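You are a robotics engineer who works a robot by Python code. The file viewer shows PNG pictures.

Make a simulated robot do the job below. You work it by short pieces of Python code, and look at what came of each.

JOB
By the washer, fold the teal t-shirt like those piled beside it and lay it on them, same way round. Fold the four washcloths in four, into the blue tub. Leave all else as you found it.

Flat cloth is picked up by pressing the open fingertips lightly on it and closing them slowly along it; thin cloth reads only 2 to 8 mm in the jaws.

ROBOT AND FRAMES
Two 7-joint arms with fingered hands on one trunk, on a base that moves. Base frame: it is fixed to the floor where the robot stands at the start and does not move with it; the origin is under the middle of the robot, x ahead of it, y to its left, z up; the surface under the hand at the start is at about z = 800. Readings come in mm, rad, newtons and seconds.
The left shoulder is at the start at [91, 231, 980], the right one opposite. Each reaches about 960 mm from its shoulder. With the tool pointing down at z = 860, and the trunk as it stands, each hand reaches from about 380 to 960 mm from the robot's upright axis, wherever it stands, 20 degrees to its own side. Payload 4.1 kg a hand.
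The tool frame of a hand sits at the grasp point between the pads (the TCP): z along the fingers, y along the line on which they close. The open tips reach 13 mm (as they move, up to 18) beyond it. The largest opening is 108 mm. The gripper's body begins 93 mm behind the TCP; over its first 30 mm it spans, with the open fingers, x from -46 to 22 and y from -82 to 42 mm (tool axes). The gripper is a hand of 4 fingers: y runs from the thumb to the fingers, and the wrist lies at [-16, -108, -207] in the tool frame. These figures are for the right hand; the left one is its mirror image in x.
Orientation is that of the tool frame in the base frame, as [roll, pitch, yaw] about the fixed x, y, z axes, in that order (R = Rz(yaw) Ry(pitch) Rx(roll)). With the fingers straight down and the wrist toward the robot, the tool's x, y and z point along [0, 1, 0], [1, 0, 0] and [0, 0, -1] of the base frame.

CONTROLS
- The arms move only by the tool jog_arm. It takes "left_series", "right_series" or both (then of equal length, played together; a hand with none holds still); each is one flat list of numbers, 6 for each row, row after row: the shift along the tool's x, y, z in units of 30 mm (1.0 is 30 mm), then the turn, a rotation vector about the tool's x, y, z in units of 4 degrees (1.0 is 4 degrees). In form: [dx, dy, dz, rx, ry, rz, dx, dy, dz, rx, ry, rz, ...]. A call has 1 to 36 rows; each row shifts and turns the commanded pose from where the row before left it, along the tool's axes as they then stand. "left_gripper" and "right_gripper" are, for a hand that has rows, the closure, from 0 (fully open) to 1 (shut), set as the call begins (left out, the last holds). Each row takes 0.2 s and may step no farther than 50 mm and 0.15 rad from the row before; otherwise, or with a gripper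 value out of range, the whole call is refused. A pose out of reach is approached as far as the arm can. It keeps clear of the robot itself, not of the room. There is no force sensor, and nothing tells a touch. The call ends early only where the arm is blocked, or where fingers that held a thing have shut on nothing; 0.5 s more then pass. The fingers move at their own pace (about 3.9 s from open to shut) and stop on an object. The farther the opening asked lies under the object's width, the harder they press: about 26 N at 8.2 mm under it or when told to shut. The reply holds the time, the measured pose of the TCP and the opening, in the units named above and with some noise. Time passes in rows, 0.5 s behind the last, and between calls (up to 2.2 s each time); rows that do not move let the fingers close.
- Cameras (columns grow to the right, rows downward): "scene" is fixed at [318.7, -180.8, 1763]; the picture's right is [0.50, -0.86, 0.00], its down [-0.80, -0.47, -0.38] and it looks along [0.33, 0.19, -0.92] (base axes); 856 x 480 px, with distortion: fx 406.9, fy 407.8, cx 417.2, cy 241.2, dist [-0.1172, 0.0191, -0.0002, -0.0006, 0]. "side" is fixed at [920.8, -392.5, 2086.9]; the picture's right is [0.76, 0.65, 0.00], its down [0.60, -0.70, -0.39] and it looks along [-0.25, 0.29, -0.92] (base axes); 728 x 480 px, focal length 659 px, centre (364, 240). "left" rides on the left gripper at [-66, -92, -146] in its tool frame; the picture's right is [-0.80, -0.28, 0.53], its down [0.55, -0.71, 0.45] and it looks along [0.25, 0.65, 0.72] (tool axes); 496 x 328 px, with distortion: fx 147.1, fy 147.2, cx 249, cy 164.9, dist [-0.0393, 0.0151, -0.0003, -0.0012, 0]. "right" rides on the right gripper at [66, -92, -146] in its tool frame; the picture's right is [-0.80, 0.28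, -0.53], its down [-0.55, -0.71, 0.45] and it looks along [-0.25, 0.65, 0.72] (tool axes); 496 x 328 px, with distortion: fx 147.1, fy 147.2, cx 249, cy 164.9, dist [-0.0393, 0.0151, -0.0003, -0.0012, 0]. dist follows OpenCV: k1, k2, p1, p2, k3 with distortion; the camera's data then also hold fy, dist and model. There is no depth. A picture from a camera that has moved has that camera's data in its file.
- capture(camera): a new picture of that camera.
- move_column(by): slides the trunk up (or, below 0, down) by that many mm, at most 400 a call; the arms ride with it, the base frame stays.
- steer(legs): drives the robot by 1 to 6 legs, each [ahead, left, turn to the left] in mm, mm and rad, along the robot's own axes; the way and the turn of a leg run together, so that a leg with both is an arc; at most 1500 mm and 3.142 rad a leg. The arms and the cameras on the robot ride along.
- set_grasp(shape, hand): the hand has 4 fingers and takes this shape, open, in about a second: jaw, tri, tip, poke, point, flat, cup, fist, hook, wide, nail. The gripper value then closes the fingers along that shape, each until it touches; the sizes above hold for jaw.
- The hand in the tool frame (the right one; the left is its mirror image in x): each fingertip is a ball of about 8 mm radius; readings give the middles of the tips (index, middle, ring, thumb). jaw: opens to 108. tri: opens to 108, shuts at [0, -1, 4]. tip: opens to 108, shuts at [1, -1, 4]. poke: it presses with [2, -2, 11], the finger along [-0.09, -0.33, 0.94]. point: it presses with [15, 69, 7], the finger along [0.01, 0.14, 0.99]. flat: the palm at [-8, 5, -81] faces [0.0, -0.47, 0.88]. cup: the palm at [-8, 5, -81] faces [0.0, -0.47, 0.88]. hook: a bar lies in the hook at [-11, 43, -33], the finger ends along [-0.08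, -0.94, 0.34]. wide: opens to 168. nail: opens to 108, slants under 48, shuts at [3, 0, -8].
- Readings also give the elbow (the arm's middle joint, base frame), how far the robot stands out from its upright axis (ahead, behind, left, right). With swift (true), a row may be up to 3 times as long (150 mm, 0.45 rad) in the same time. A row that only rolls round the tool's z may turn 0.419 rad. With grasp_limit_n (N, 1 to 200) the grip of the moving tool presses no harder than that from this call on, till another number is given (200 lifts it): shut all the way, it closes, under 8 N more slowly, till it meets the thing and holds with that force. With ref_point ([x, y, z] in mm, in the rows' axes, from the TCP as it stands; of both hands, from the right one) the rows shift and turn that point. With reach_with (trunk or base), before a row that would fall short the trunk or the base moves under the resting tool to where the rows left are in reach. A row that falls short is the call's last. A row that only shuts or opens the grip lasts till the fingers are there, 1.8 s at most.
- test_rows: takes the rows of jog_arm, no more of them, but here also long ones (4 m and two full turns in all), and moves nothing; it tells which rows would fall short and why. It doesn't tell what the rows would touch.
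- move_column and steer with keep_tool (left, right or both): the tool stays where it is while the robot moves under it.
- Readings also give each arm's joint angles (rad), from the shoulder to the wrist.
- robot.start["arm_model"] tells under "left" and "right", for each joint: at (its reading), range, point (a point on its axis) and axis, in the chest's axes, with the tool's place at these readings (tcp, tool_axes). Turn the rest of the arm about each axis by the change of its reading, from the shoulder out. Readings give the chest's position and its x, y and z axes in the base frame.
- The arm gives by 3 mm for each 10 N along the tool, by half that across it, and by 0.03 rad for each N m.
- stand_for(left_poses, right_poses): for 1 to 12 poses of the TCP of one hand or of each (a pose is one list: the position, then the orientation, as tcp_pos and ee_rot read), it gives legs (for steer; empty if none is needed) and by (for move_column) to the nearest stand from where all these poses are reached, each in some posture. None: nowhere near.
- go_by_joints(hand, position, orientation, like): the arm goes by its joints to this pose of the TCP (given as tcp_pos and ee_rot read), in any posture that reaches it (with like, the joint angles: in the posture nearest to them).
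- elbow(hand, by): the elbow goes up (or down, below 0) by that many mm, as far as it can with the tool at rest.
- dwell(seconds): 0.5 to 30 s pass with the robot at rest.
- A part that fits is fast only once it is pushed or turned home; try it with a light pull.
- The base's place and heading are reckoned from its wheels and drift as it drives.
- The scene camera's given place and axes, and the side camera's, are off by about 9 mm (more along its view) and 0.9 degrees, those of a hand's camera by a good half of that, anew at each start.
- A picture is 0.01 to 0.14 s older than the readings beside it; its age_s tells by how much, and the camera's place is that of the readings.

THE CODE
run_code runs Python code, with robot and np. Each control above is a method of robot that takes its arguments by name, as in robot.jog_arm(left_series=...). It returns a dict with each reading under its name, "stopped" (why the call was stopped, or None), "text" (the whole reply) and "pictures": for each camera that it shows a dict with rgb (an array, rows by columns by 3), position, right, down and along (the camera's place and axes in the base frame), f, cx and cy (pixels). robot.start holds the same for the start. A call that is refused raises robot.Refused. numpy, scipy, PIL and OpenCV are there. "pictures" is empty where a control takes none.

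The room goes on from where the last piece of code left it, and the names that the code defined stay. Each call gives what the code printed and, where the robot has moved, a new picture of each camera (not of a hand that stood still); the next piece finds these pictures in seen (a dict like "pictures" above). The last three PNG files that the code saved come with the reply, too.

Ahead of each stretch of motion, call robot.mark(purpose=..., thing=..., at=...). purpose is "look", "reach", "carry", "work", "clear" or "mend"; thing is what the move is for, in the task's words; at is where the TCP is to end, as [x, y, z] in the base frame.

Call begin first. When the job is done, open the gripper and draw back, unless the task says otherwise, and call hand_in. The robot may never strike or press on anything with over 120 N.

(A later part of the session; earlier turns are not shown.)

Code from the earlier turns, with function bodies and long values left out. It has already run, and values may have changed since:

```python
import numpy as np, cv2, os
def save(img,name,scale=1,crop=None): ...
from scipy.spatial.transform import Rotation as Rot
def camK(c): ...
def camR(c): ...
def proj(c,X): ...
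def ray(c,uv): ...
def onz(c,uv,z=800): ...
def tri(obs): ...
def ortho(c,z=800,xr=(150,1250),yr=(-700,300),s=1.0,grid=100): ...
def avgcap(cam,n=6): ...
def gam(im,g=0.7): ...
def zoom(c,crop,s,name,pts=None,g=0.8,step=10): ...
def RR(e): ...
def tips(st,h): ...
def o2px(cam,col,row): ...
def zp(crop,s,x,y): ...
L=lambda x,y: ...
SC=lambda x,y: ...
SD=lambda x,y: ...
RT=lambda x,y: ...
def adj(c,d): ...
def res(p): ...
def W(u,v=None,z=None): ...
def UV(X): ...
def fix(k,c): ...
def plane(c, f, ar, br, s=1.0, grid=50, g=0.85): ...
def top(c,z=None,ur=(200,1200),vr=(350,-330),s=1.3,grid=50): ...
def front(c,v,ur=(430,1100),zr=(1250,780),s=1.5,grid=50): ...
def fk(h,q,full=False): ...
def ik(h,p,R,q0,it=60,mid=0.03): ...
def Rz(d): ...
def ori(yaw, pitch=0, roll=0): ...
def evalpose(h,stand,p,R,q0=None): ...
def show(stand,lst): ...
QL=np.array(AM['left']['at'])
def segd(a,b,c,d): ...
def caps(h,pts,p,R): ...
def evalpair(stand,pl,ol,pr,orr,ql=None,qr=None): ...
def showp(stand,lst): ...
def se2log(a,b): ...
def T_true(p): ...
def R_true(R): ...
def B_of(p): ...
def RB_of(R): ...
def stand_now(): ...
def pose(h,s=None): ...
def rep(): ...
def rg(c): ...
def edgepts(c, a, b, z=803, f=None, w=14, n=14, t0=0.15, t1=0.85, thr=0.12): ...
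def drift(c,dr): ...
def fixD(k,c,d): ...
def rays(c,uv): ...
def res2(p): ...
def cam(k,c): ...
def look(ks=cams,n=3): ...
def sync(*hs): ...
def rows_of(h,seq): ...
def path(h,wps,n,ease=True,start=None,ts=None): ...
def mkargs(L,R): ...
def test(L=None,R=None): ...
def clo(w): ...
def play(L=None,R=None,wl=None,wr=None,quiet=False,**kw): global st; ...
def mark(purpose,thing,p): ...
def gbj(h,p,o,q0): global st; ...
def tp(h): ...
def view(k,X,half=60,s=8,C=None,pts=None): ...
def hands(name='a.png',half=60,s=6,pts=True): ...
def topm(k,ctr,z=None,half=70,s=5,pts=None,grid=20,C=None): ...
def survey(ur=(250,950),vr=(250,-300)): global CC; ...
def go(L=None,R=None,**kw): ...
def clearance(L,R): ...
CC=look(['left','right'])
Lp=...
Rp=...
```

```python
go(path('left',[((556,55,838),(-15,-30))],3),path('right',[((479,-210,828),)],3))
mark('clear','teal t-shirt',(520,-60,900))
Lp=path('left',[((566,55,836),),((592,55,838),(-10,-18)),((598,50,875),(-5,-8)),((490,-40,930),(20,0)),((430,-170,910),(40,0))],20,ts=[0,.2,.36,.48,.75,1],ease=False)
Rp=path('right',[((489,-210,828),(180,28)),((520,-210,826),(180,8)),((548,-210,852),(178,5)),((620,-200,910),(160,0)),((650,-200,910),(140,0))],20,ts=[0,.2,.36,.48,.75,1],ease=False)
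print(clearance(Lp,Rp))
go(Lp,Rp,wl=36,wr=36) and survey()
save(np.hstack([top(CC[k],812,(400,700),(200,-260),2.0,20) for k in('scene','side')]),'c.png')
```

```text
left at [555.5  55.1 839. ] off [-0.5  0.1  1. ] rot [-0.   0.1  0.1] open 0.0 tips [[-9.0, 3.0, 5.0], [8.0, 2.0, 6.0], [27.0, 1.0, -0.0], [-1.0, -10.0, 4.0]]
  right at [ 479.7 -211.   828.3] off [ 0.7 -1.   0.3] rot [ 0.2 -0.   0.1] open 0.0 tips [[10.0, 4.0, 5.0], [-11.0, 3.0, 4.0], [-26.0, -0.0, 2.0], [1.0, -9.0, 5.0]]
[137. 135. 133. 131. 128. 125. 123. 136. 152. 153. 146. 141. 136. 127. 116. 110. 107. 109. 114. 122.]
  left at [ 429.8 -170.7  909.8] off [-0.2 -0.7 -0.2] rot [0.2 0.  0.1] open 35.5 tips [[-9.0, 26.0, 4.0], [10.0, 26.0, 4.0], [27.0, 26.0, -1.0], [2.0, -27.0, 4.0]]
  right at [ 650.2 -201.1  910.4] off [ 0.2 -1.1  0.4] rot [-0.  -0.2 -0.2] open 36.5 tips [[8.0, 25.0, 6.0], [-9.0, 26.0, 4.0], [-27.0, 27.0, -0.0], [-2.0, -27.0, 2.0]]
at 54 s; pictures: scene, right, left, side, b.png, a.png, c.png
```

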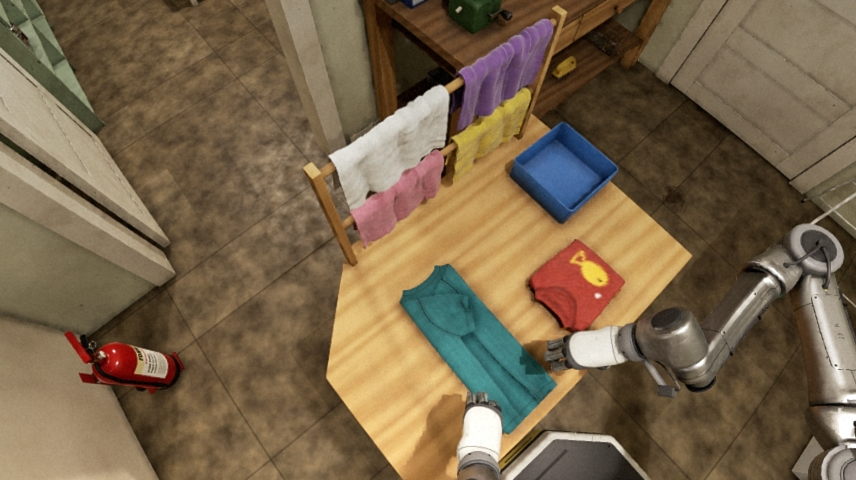

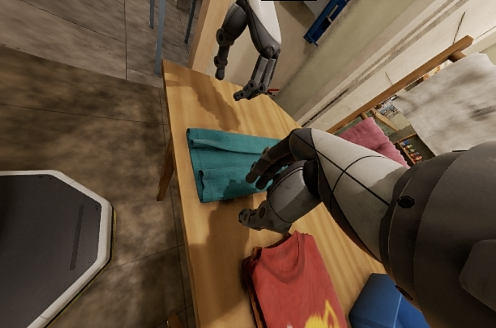

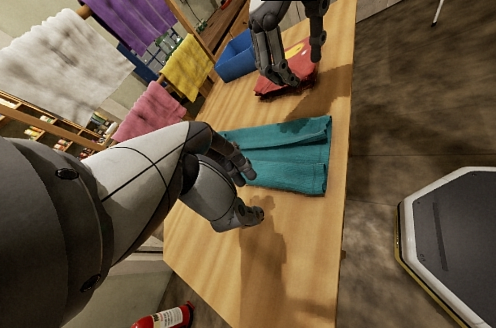

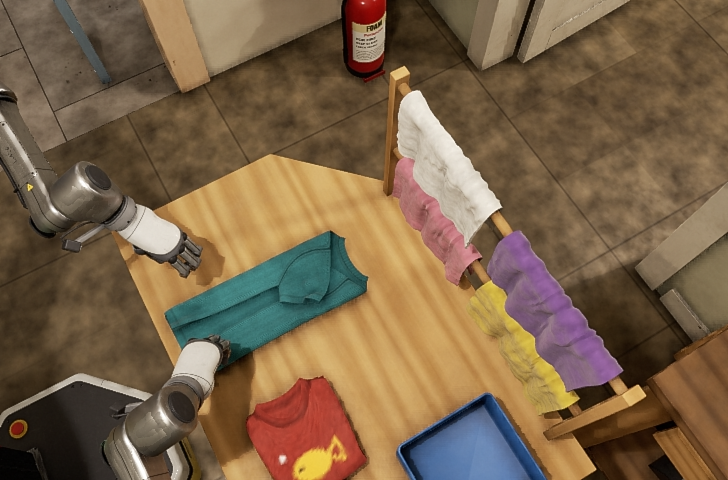

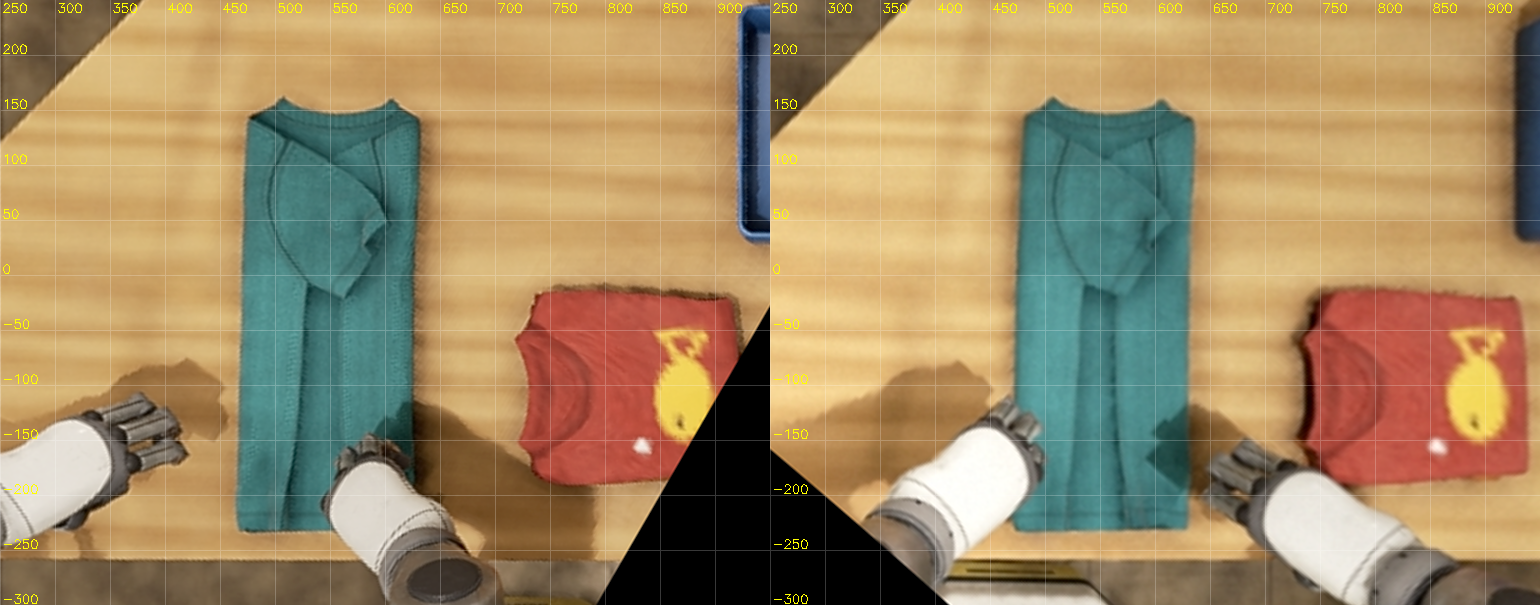

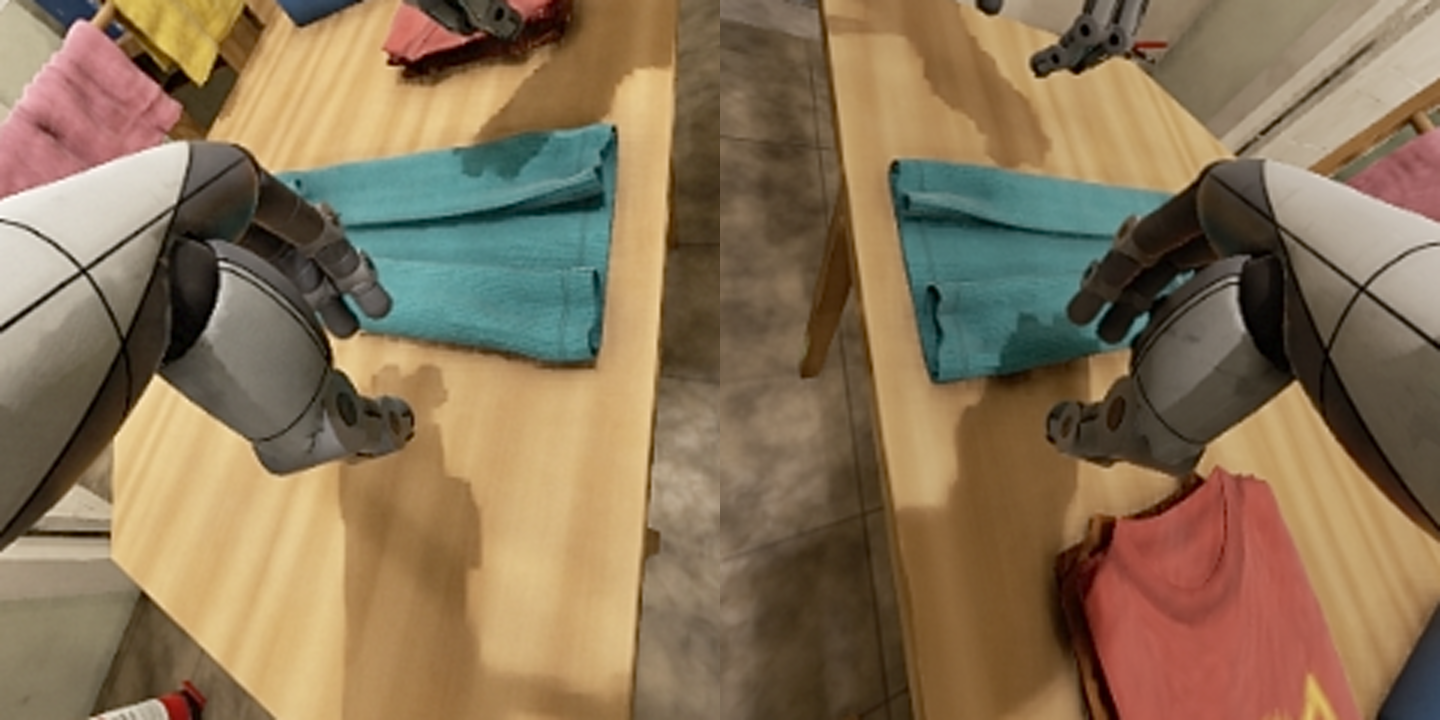

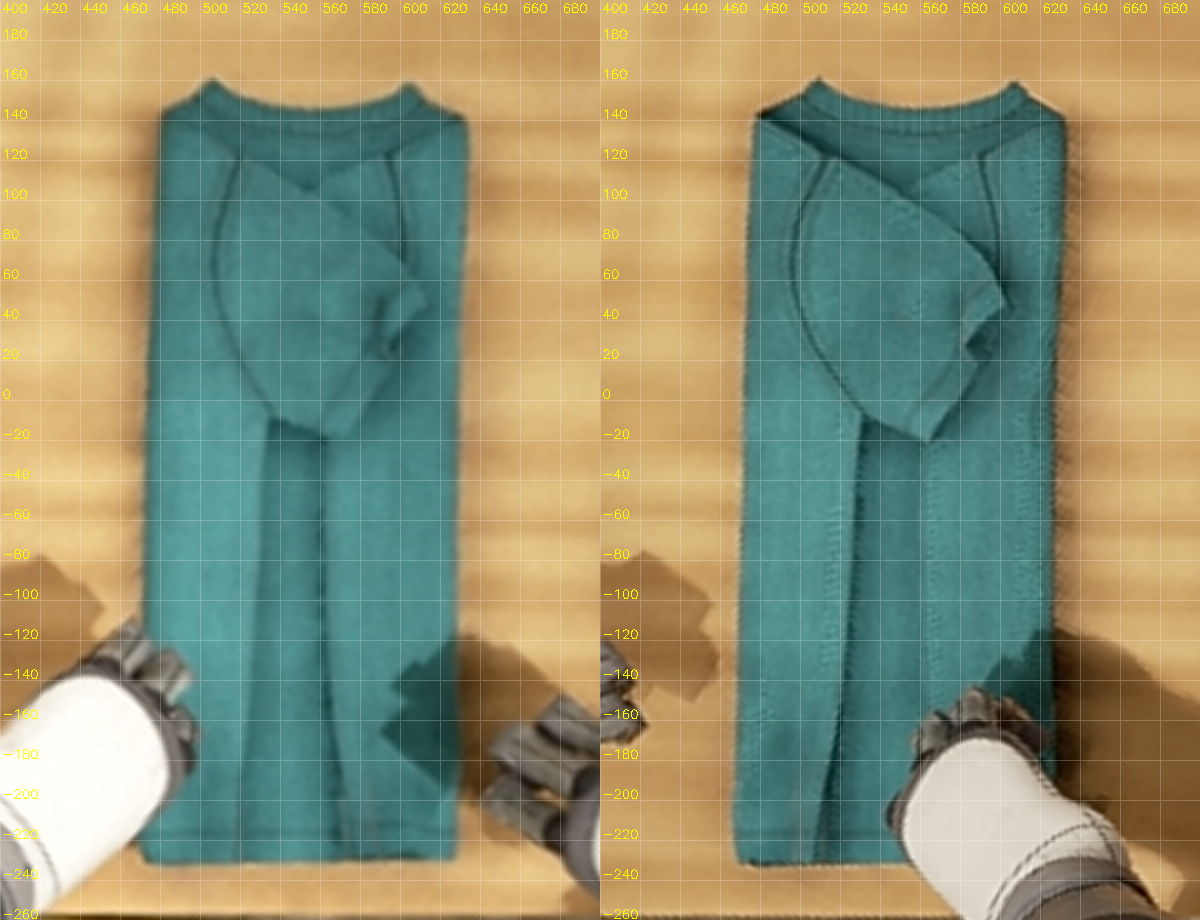

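```python
def Ru(d): return Rot.from_euler('x',d,degrees=True).as_matrix()
def Rv(d): return Rot.from_euler('y',d,degrees=True).as_matrix()
Lp=path('left',[((485,-214,850),(60,5)),((489,-214,812.5),)],8,ts=[0,.6,1]); Rp=path('right',[((611,-214,850),(120,5)),((607,-214,812.5),)],8,ts=[0,.6,1])
print(test(Lp,Rp)); print(clearance(Lp,Rp))
def showR(stand,lst):
    print(stand)
    for n,pl,Rl,pr,Rr in lst:
        a=evalpose('left',stand,pl,Rl,QL); b=evalpose('right',stand,pr,Rr,QL)
        ca=caps('left',a[4],pl,Rl); cb=caps('right',b[4],pr,Rr)
        cl=min(segd(x[0],x[1],y[0],y[1])-x[2]-y[2] for x in ca for y in cb)
        post=min(segd(x[0],x[1],np.array([u,303,800.]),np.array([u,303,1214.]))-x[2]-18 for x in ca+cb for u in(460,1044))
        rod=min(segd(x[0],x[1],np.array([460,295,z]),np.array([1044,295,z]))-x[2]-18 for x in ca+cb for z in(900,1000,1100,1190.))
        print(f'  {n:10s} L err {a[1]:3.0f} mg {a[3].min():.2f} j{a[3].argmin()+1} | R err {b[1]:3.0f} mg {b[3].min():.2f} j{b[3].argmin()+1} | arm-arm {cl:4.0f} post {post:4.0f} rack {rod:4.0f}',a[0].round(1),b[0].round(1))
print(Ru(-35)@ori(90)[:,2])
e=[('end',(507,112,850),Ru(-30)@ori(60,5),(603,112,850),Ru(-30)@ori(120,5)),('pick',(497,125,820),ori(60,-14),(615,125,820),ori(120,-14))]
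showR((541,-693,89,1123),e); showR((541,-590,89,1123),e)
```

```text
every row is in reach
left fingertips at the last pose, as now bent (base frame): [[417.0, -347.0, 811.0], [404.0, -333.0, 811.0], [393.0, -321.0, 815.0], [370.0, -375.0, 807.0]]
right fingertips at the last pose, as now bent (base frame): [[491.0, -372.0, 810.0], [507.0, -368.0, 811.0], [525.0, -365.0, 816.0], [512.0, -421.0, 808.0]]
[106.  86.  67.  55.  52.  48.  46.  46.]
[ 0.    -0.574 -0.819]
(541, -693, 89, 1123)
  end        L err   0 mg 0.33 j4 | R err   3 mg 0.31 j4 | arm-arm   24 post   96 rack   78 [ 1.5  0.2 -1.1  0.4  1.6 -1.3 -0. ] [ 1.5  0.2 -1.   0.3  1.6 -1.3 -0.1]
  pick       L err   0 mg 0.80 j2 | R err   0 mg 0.80 j2 | arm-arm   22 post   93 rack   79 [ 1.4  0.4 -1.3  0.9  1.4 -1.1  0.3] [ 1.4  0.4 -1.3  0.9  1.4 -1.   0.2]
(541, -590, 89, 1123)
  end        L err   0 mg 0.84 j6 | R err   0 mg 0.83 j6 | arm-arm   24 post   96 rack   78 [ 1.3  0.6 -1.2  1.4  1.5 -1.2  0.6] [ 1.3  0.6 -1.2  1.4  1.5 -1.2  0.5]
  pick       L err   0 mg 0.91 j6 | R err   0 mg 0.92 j6 | arm-arm   22 post   93 rack   79 [ 1.3  0.7 -1.4  1.6  1.2 -1.1  0.7] [ 1.3  0.7 -1.4  1.5  1.2 -1.1  0.7]
at 54 s; pictures: scene, side
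```

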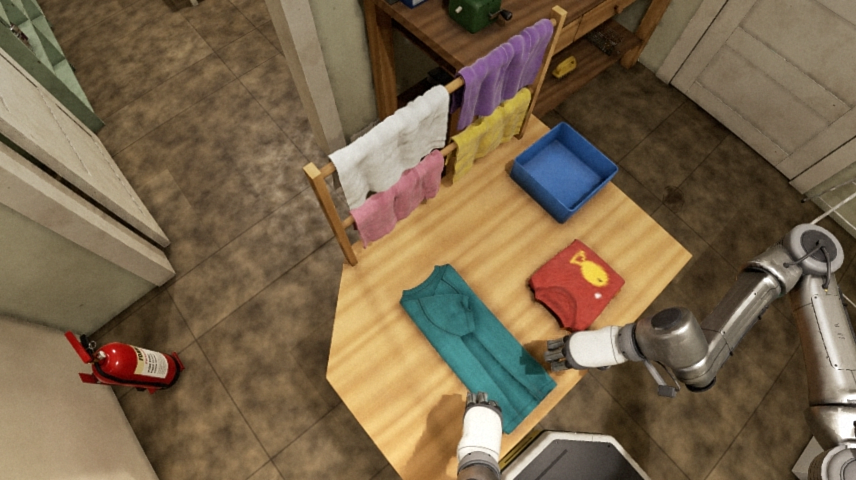

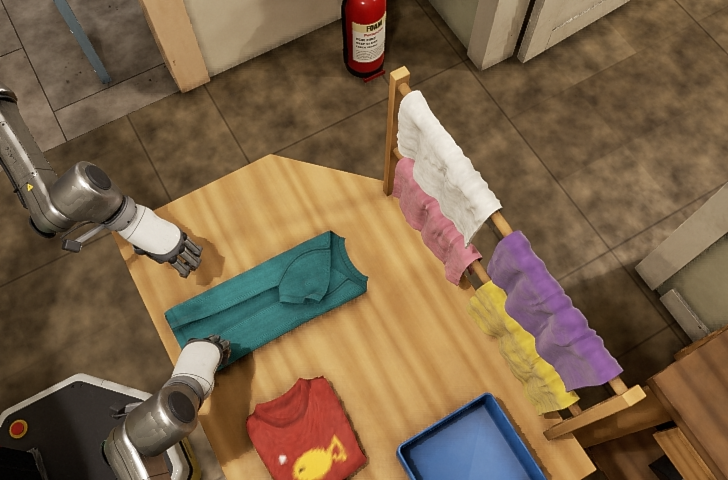

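```python
mark('reach','teal t-shirt',(489,-214,813))
go(Lp,Rp,wl=40,wr=40); CC=look(['left','right']); hands(half=60,s=6)
save(np.hstack([topm('left',(500,-200),806,pts=tp('left')),topm('right',(600,-200),806,pts=tp('right'))]),'b.png'); print(tp('left'),tp('right'))
```

```text
left at [ 488.6 -214.8  815.3] off [-0.4 -0.8  2.8] rot [ 0.   0.2 -0.1] open 40.3 tips [[-9.0, 28.0, 4.0], [11.0, 27.0, 4.0], [26.0, 28.0, -0.0], [1.0, -28.0, 3.0]]
  right at [ 607.7 -216.2  815.6] off [ 0.7 -2.2  3.1] rot [ 0.2 -0.3 -0. ] open 39.4 tips [[7.0, 28.0, 5.0], [-9.0, 26.0, 4.0], [-27.0, 28.0, -0.0], [-2.0, -27.0, 2.0]]
[[ 510.635 -194.471  813.815]
 [ 493.27  -185.544  813.49 ]
 [ 479.531 -177.567  817.955]
 [ 473.583 -237.908  809.731]] [[ 587.033 -194.933  812.853]
 [ 602.398 -188.36   813.899]
 [ 616.812 -178.192  818.68 ]
 [ 622.632 -238.774  811.231]]
at 56 s; pictures: scene, right, left, side, a.png, b.png
```

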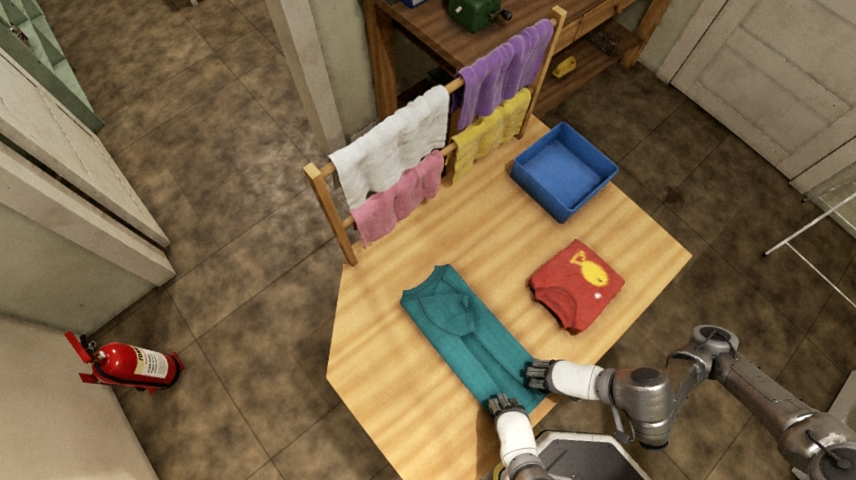

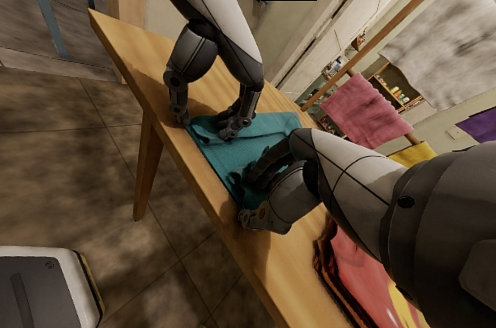

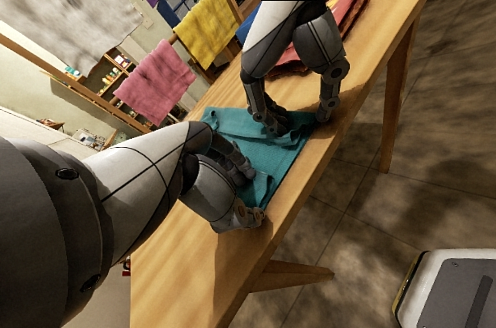

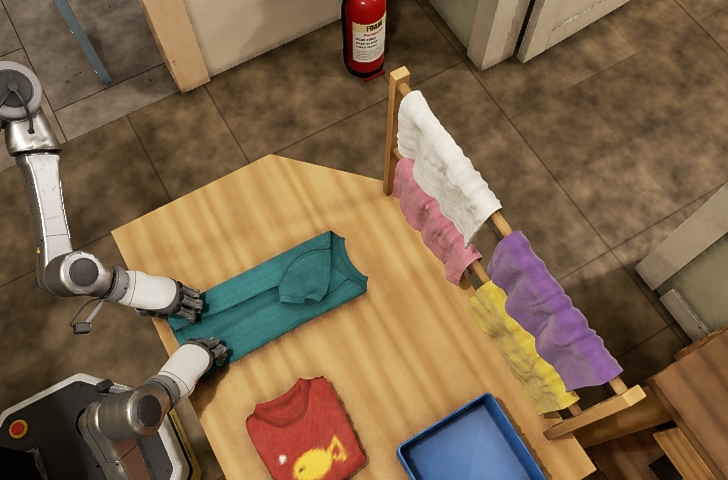

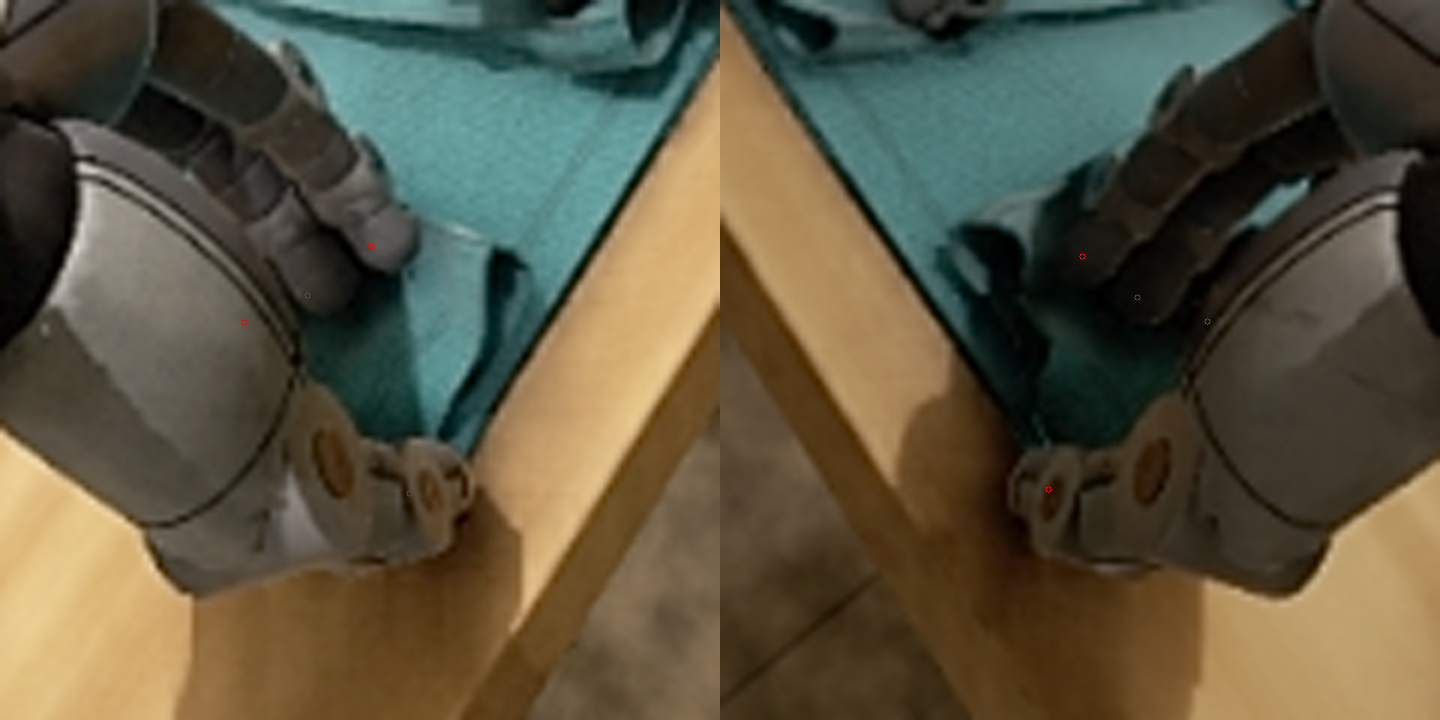

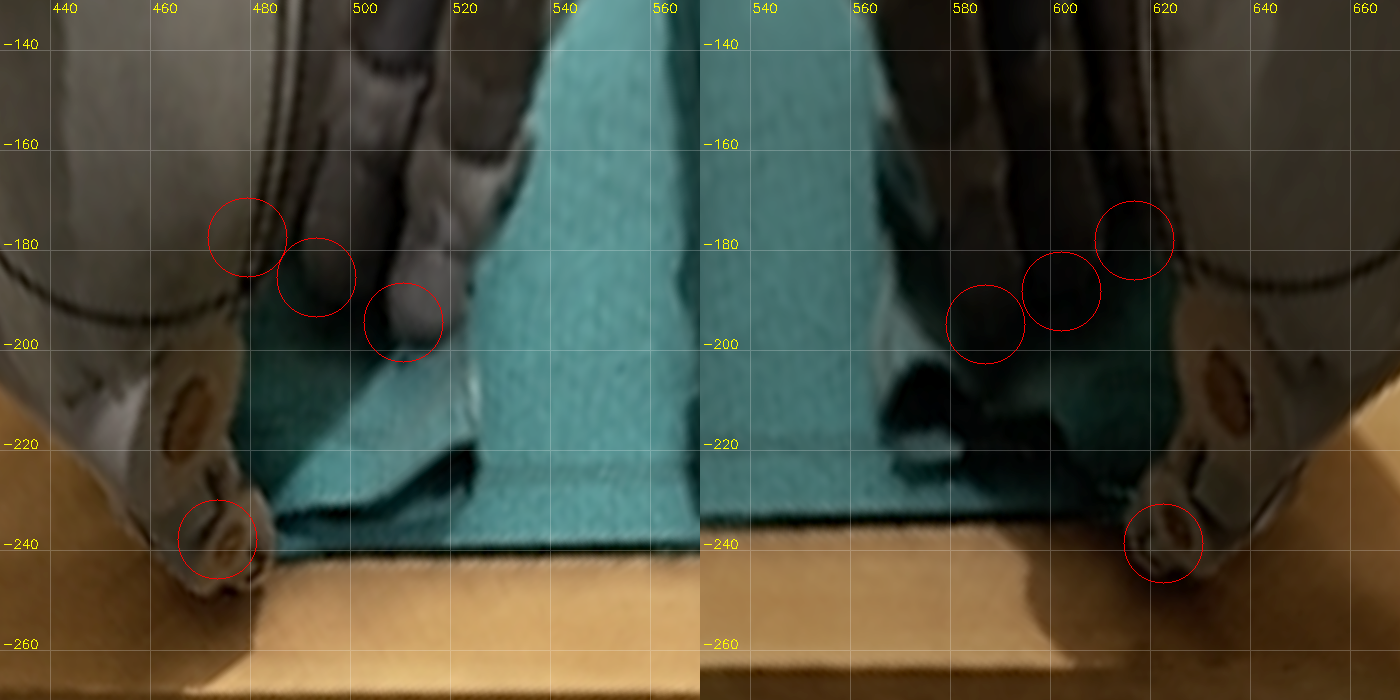

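```python
mark('work','teal t-shirt',(507,112,850))
Lp=path('left',[((498,-196,813),)],6,ease=False); Rp=path('right',[((598,-196,813),)],6,ease=False)
Lp+=[Lp[-1]]*3; Rp+=[Rp[-1]]*3
go(Lp,Rp,wl=0,wr=0)
Lp=path('left',[((498,-190,840),),((499,-150,895),Ru(-5)@ori(60,5))],6); Rp=path('right',[((598,-190,840),),((600,-150,895),Ru(-5)@ori(120,5))],6)
go(Lp,Rp) and survey()
```

```text
left at [ 498.4 -196.8  815.4] off [ 0.4 -0.8  2.4] rot [ 0.3  0.1 -0.1] open 0.0 tips [[-10.0, 4.0, 5.0], [10.0, 6.0, 4.0], [27.0, 2.0, -1.0], [0.0, -13.0, 3.0]]
  right at [ 598.1 -197.   816.3] off [ 0.1 -1.   3.3] rot [ 0.5 -0.3  0.1] open 0.0 tips [[7.0, 2.0, 6.0], [-9.0, 4.0, 6.0], [-27.0, 1.0, -0.0], [0.0, -14.0, 4.0]]
  left at [ 498.9 -150.9  894.7] off [-0.1 -0.9 -0.3] rot [0.4 0.2 0.2] open 0.0 tips [[-11.0, 4.0, 5.0], [9.0, 7.0, 4.0], [27.0, -0.0, 1.0], [0.0, -12.0, 4.0]]
  right at [ 600.6 -150.6  895.3] off [ 0.6 -0.6  0.3] rot [0.  0.  0.3] open 0.0 tips [[8.0, 3.0, 4.0], [-13.0, 3.0, 5.0], [-27.0, 0.0, 0.0], [0.0, -14.0, 4.0]]
at 61 s; pictures: scene, right, left, side, b.png, a.png
```

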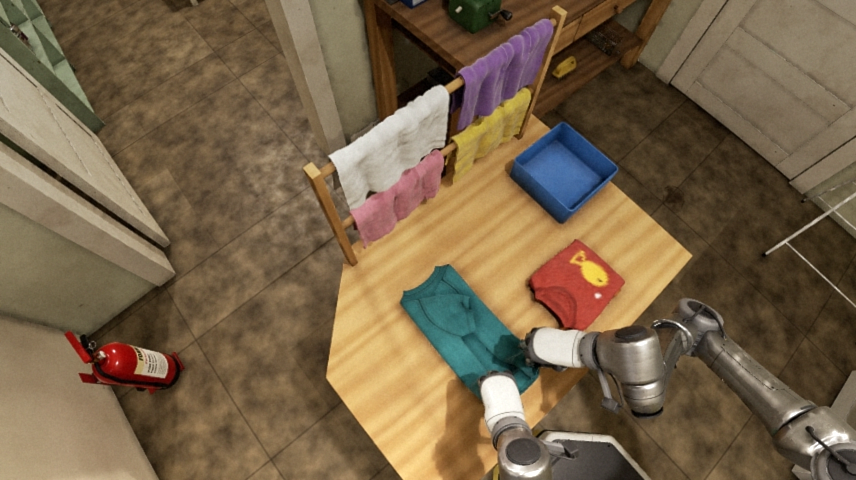

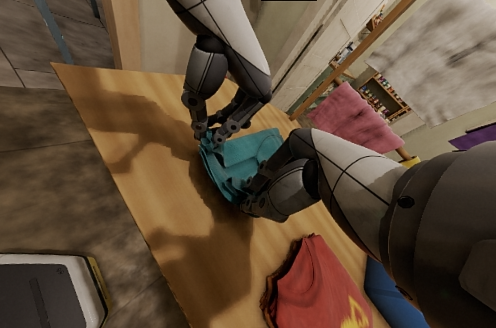

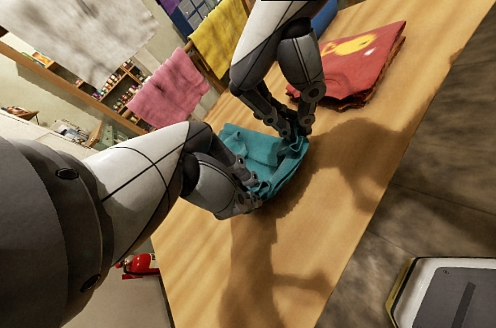

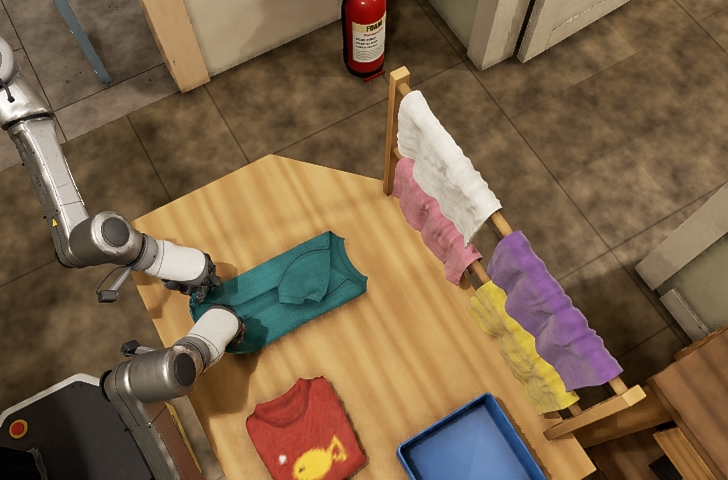

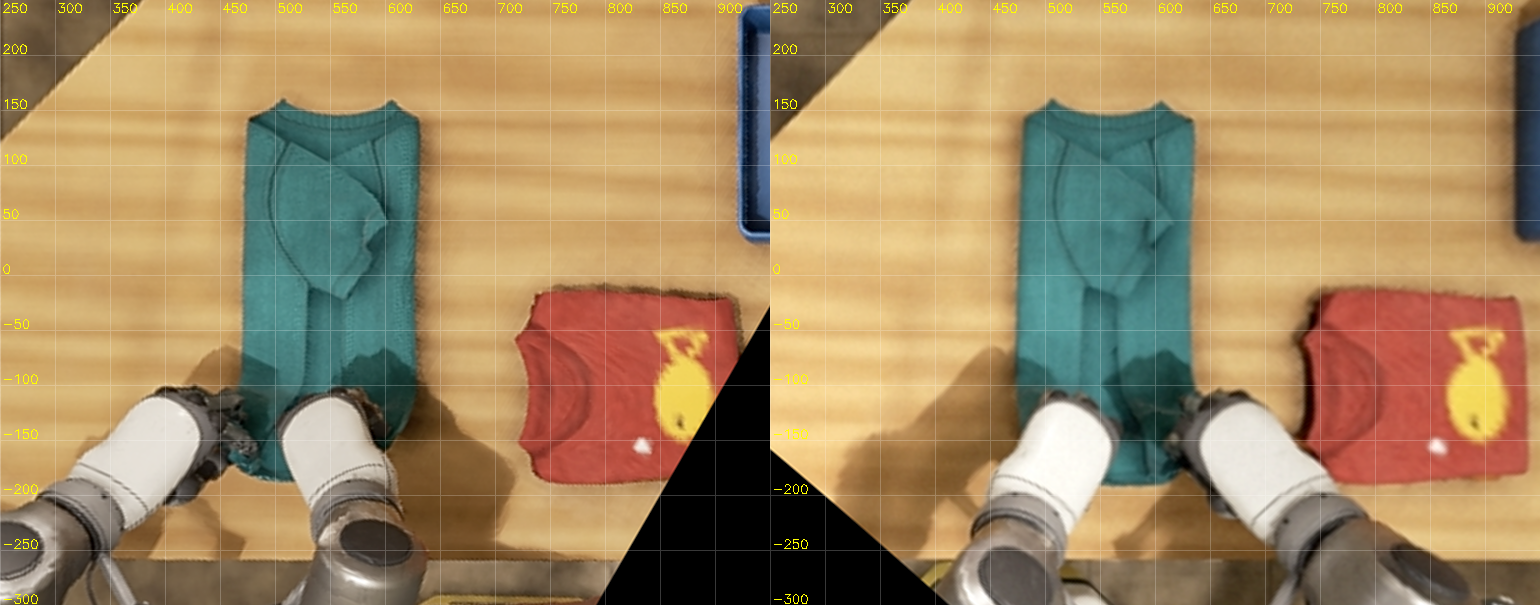

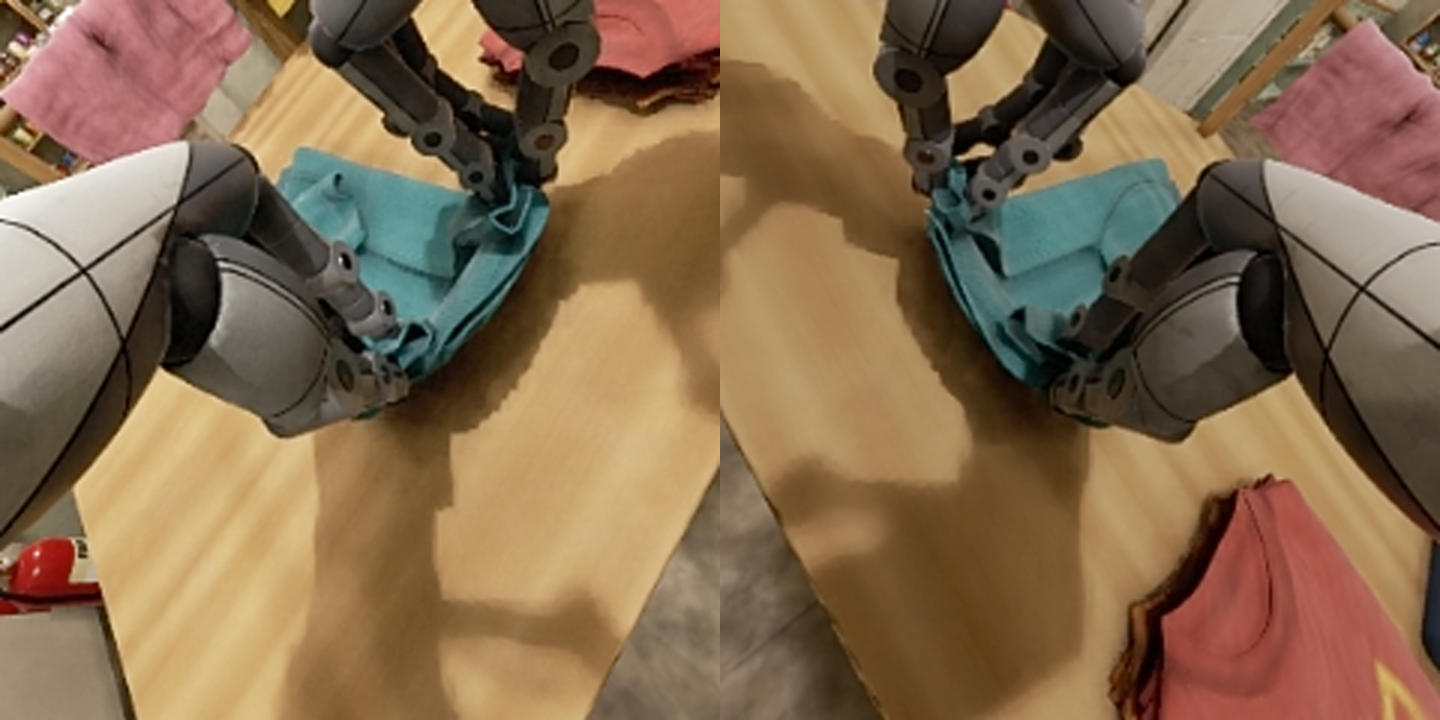

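```python
Lp=path('left',[((496,-60,940),Ru(-12)@ori(60,5)),((497,40,918),Ru(-20)@ori(60,5)),((499,108,855),Ru(-25)@ori(60,5))],13); 
Rp=path('right',[((607,-60,940),Ru(-12)@ori(120,5)),((610,40,918),Ru(-20)@ori(120,5)),((613,108,855),Ru(-25)@ori(120,5))],13)
go(Lp,Rp) and survey()
```

```text
left at [499.7 108.5 855.2] off [0.7 0.5 0.2] rot [ 0.1 -0.   0.1] open 0.0 tips [[-11.0, 4.0, 5.0], [9.0, 6.0, 5.0], [27.0, -0.0, 1.0], [0.0, -12.0, 4.0]]
  right at [613.5 108.6 855.4] off [0.5 0.6 0.4] rot [ 0.1 -0.   0.1] open 0.0 tips [[7.0, 3.0, 5.0], [-13.0, 3.0, 5.0], [-27.0, 0.0, 0.0], [-0.0, -13.0, 4.0]]
at 68 s; pictures: scene, right, left, side, b.png, a.png
```

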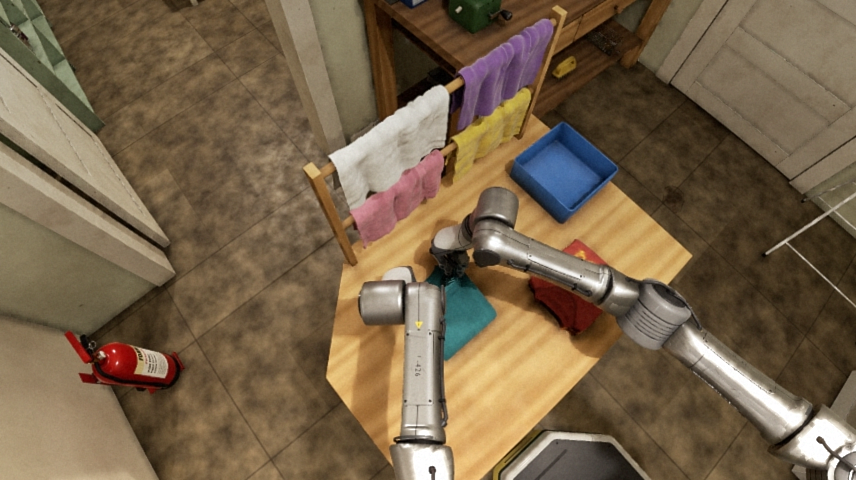

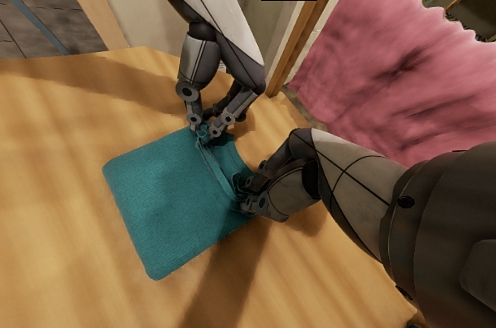

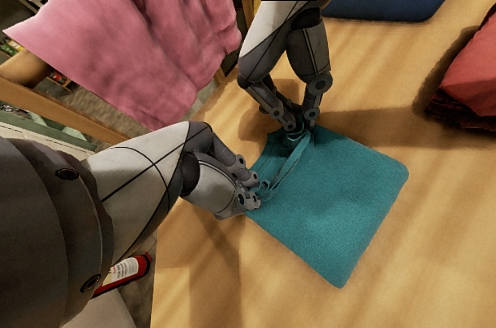

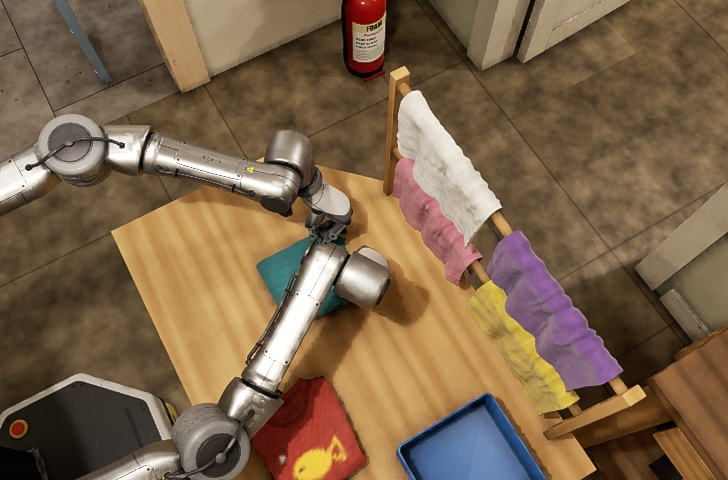

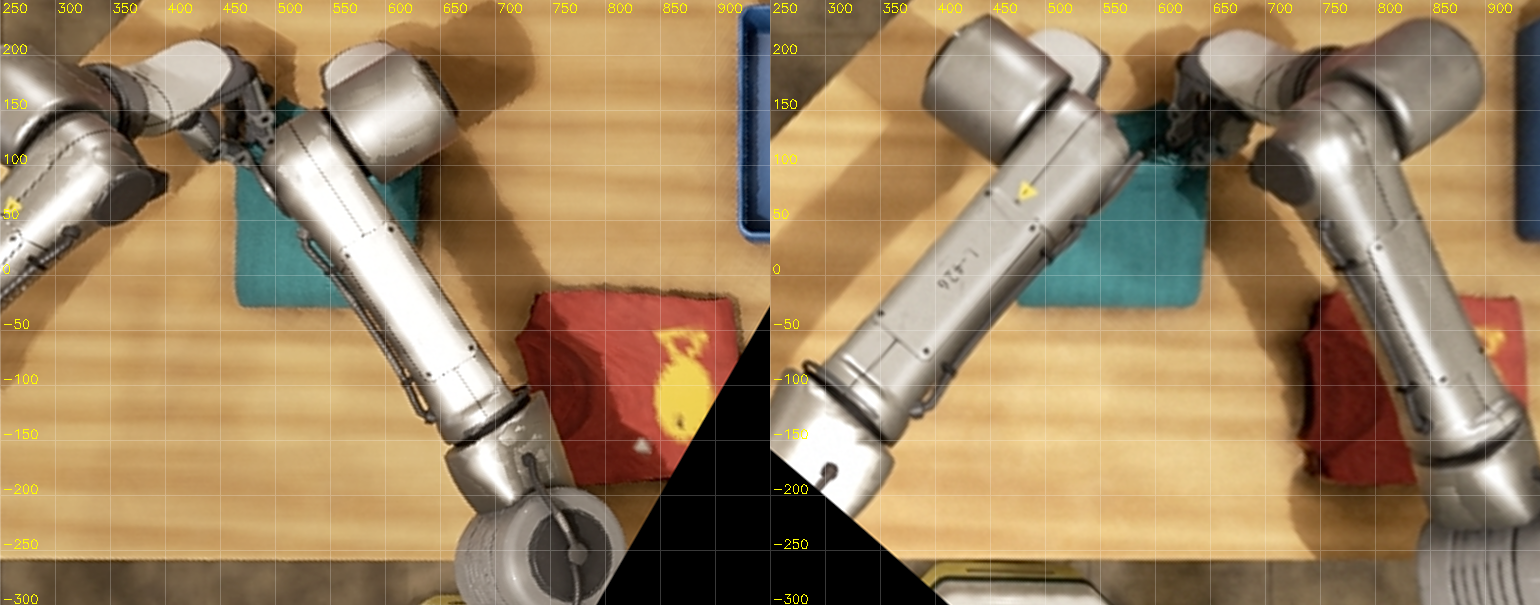

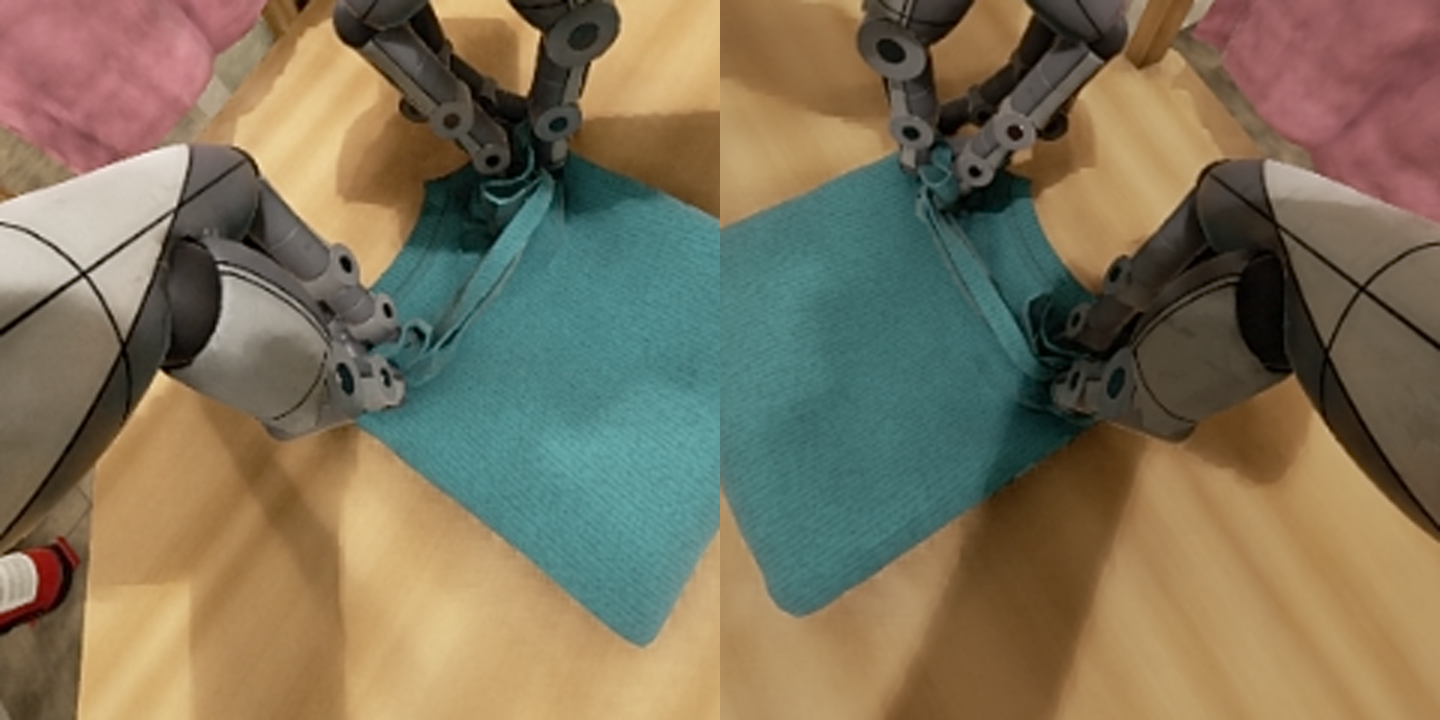

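```python
go(path('left',[((498,108,843),)],2),path('right',[((614,108,843),)],2))
mark('clear','teal t-shirt',(497,140,870))
Lp=path('left',[((496,122,842),Ru(-15)@ori(62,5)),((497,156,842),ori(65,-3)),((495,150,872),ori(65,-8))],12,ts=[0,.4,.75,1],ease=False)
Rp=path('right',[((616,122,842),Ru(-15)@ori(118,5)),((615,156,842),ori(115,-3)),((617,150,872),ori(115,-8))],12,ts=[0,.4,.75,1],ease=False)
print(clearance(Lp,Rp))
go(Lp,Rp,wl=46,wr=46) and survey()
save(np.hstack([top(CC[k],815,(440,680),(200,-60),3.0,20) for k in('left','right')]),'c.png')
```

```text
left at [498.4 108.2 843.3] off [0.4 0.2 0.3] rot [ 0.1 -0.   0.1] open 0.0 tips [[-11.0, 4.0, 5.0], [9.0, 6.0, 5.0], [27.0, -0.0, 1.0], [0.0, -12.0, 4.0]]
  right at [614.2 109.3 843.3] off [0.2 1.3 0.3] rot [ 0.1 -0.  -0.1] open 0.0 tips [[7.0, 3.0, 5.0], [-13.0, 3.0, 5.0], [-27.0, 0.0, 0.0], [-0.0, -13.0, 4.0]]
[46. 47. 48. 49. 50. 48. 47. 41. 34. 30. 28. 26.]
  left at [494.6 150.1 872.8] off [-0.4  0.1  0.8] rot [-0.1  0.2  0. ] open 46.4 tips [[-8.0, 31.0, 3.0], [10.0, 31.0, 4.0], [26.0, 31.0, 0.0], [3.0, -32.0, 3.0]]
  right at [617.5 148.8 873.8] off [ 0.5 -1.2  1.8] rot [-0.1 -0.2  0.1] open 46.7 tips [[8.0, 31.0, 4.0], [-10.0, 31.0, 4.0], [-27.0, 31.0, 0.0], [-3.0, -31.0, 3.0]]
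at 75 s; pictures: scene, right, left, side, b.png, a.png, c.png
```

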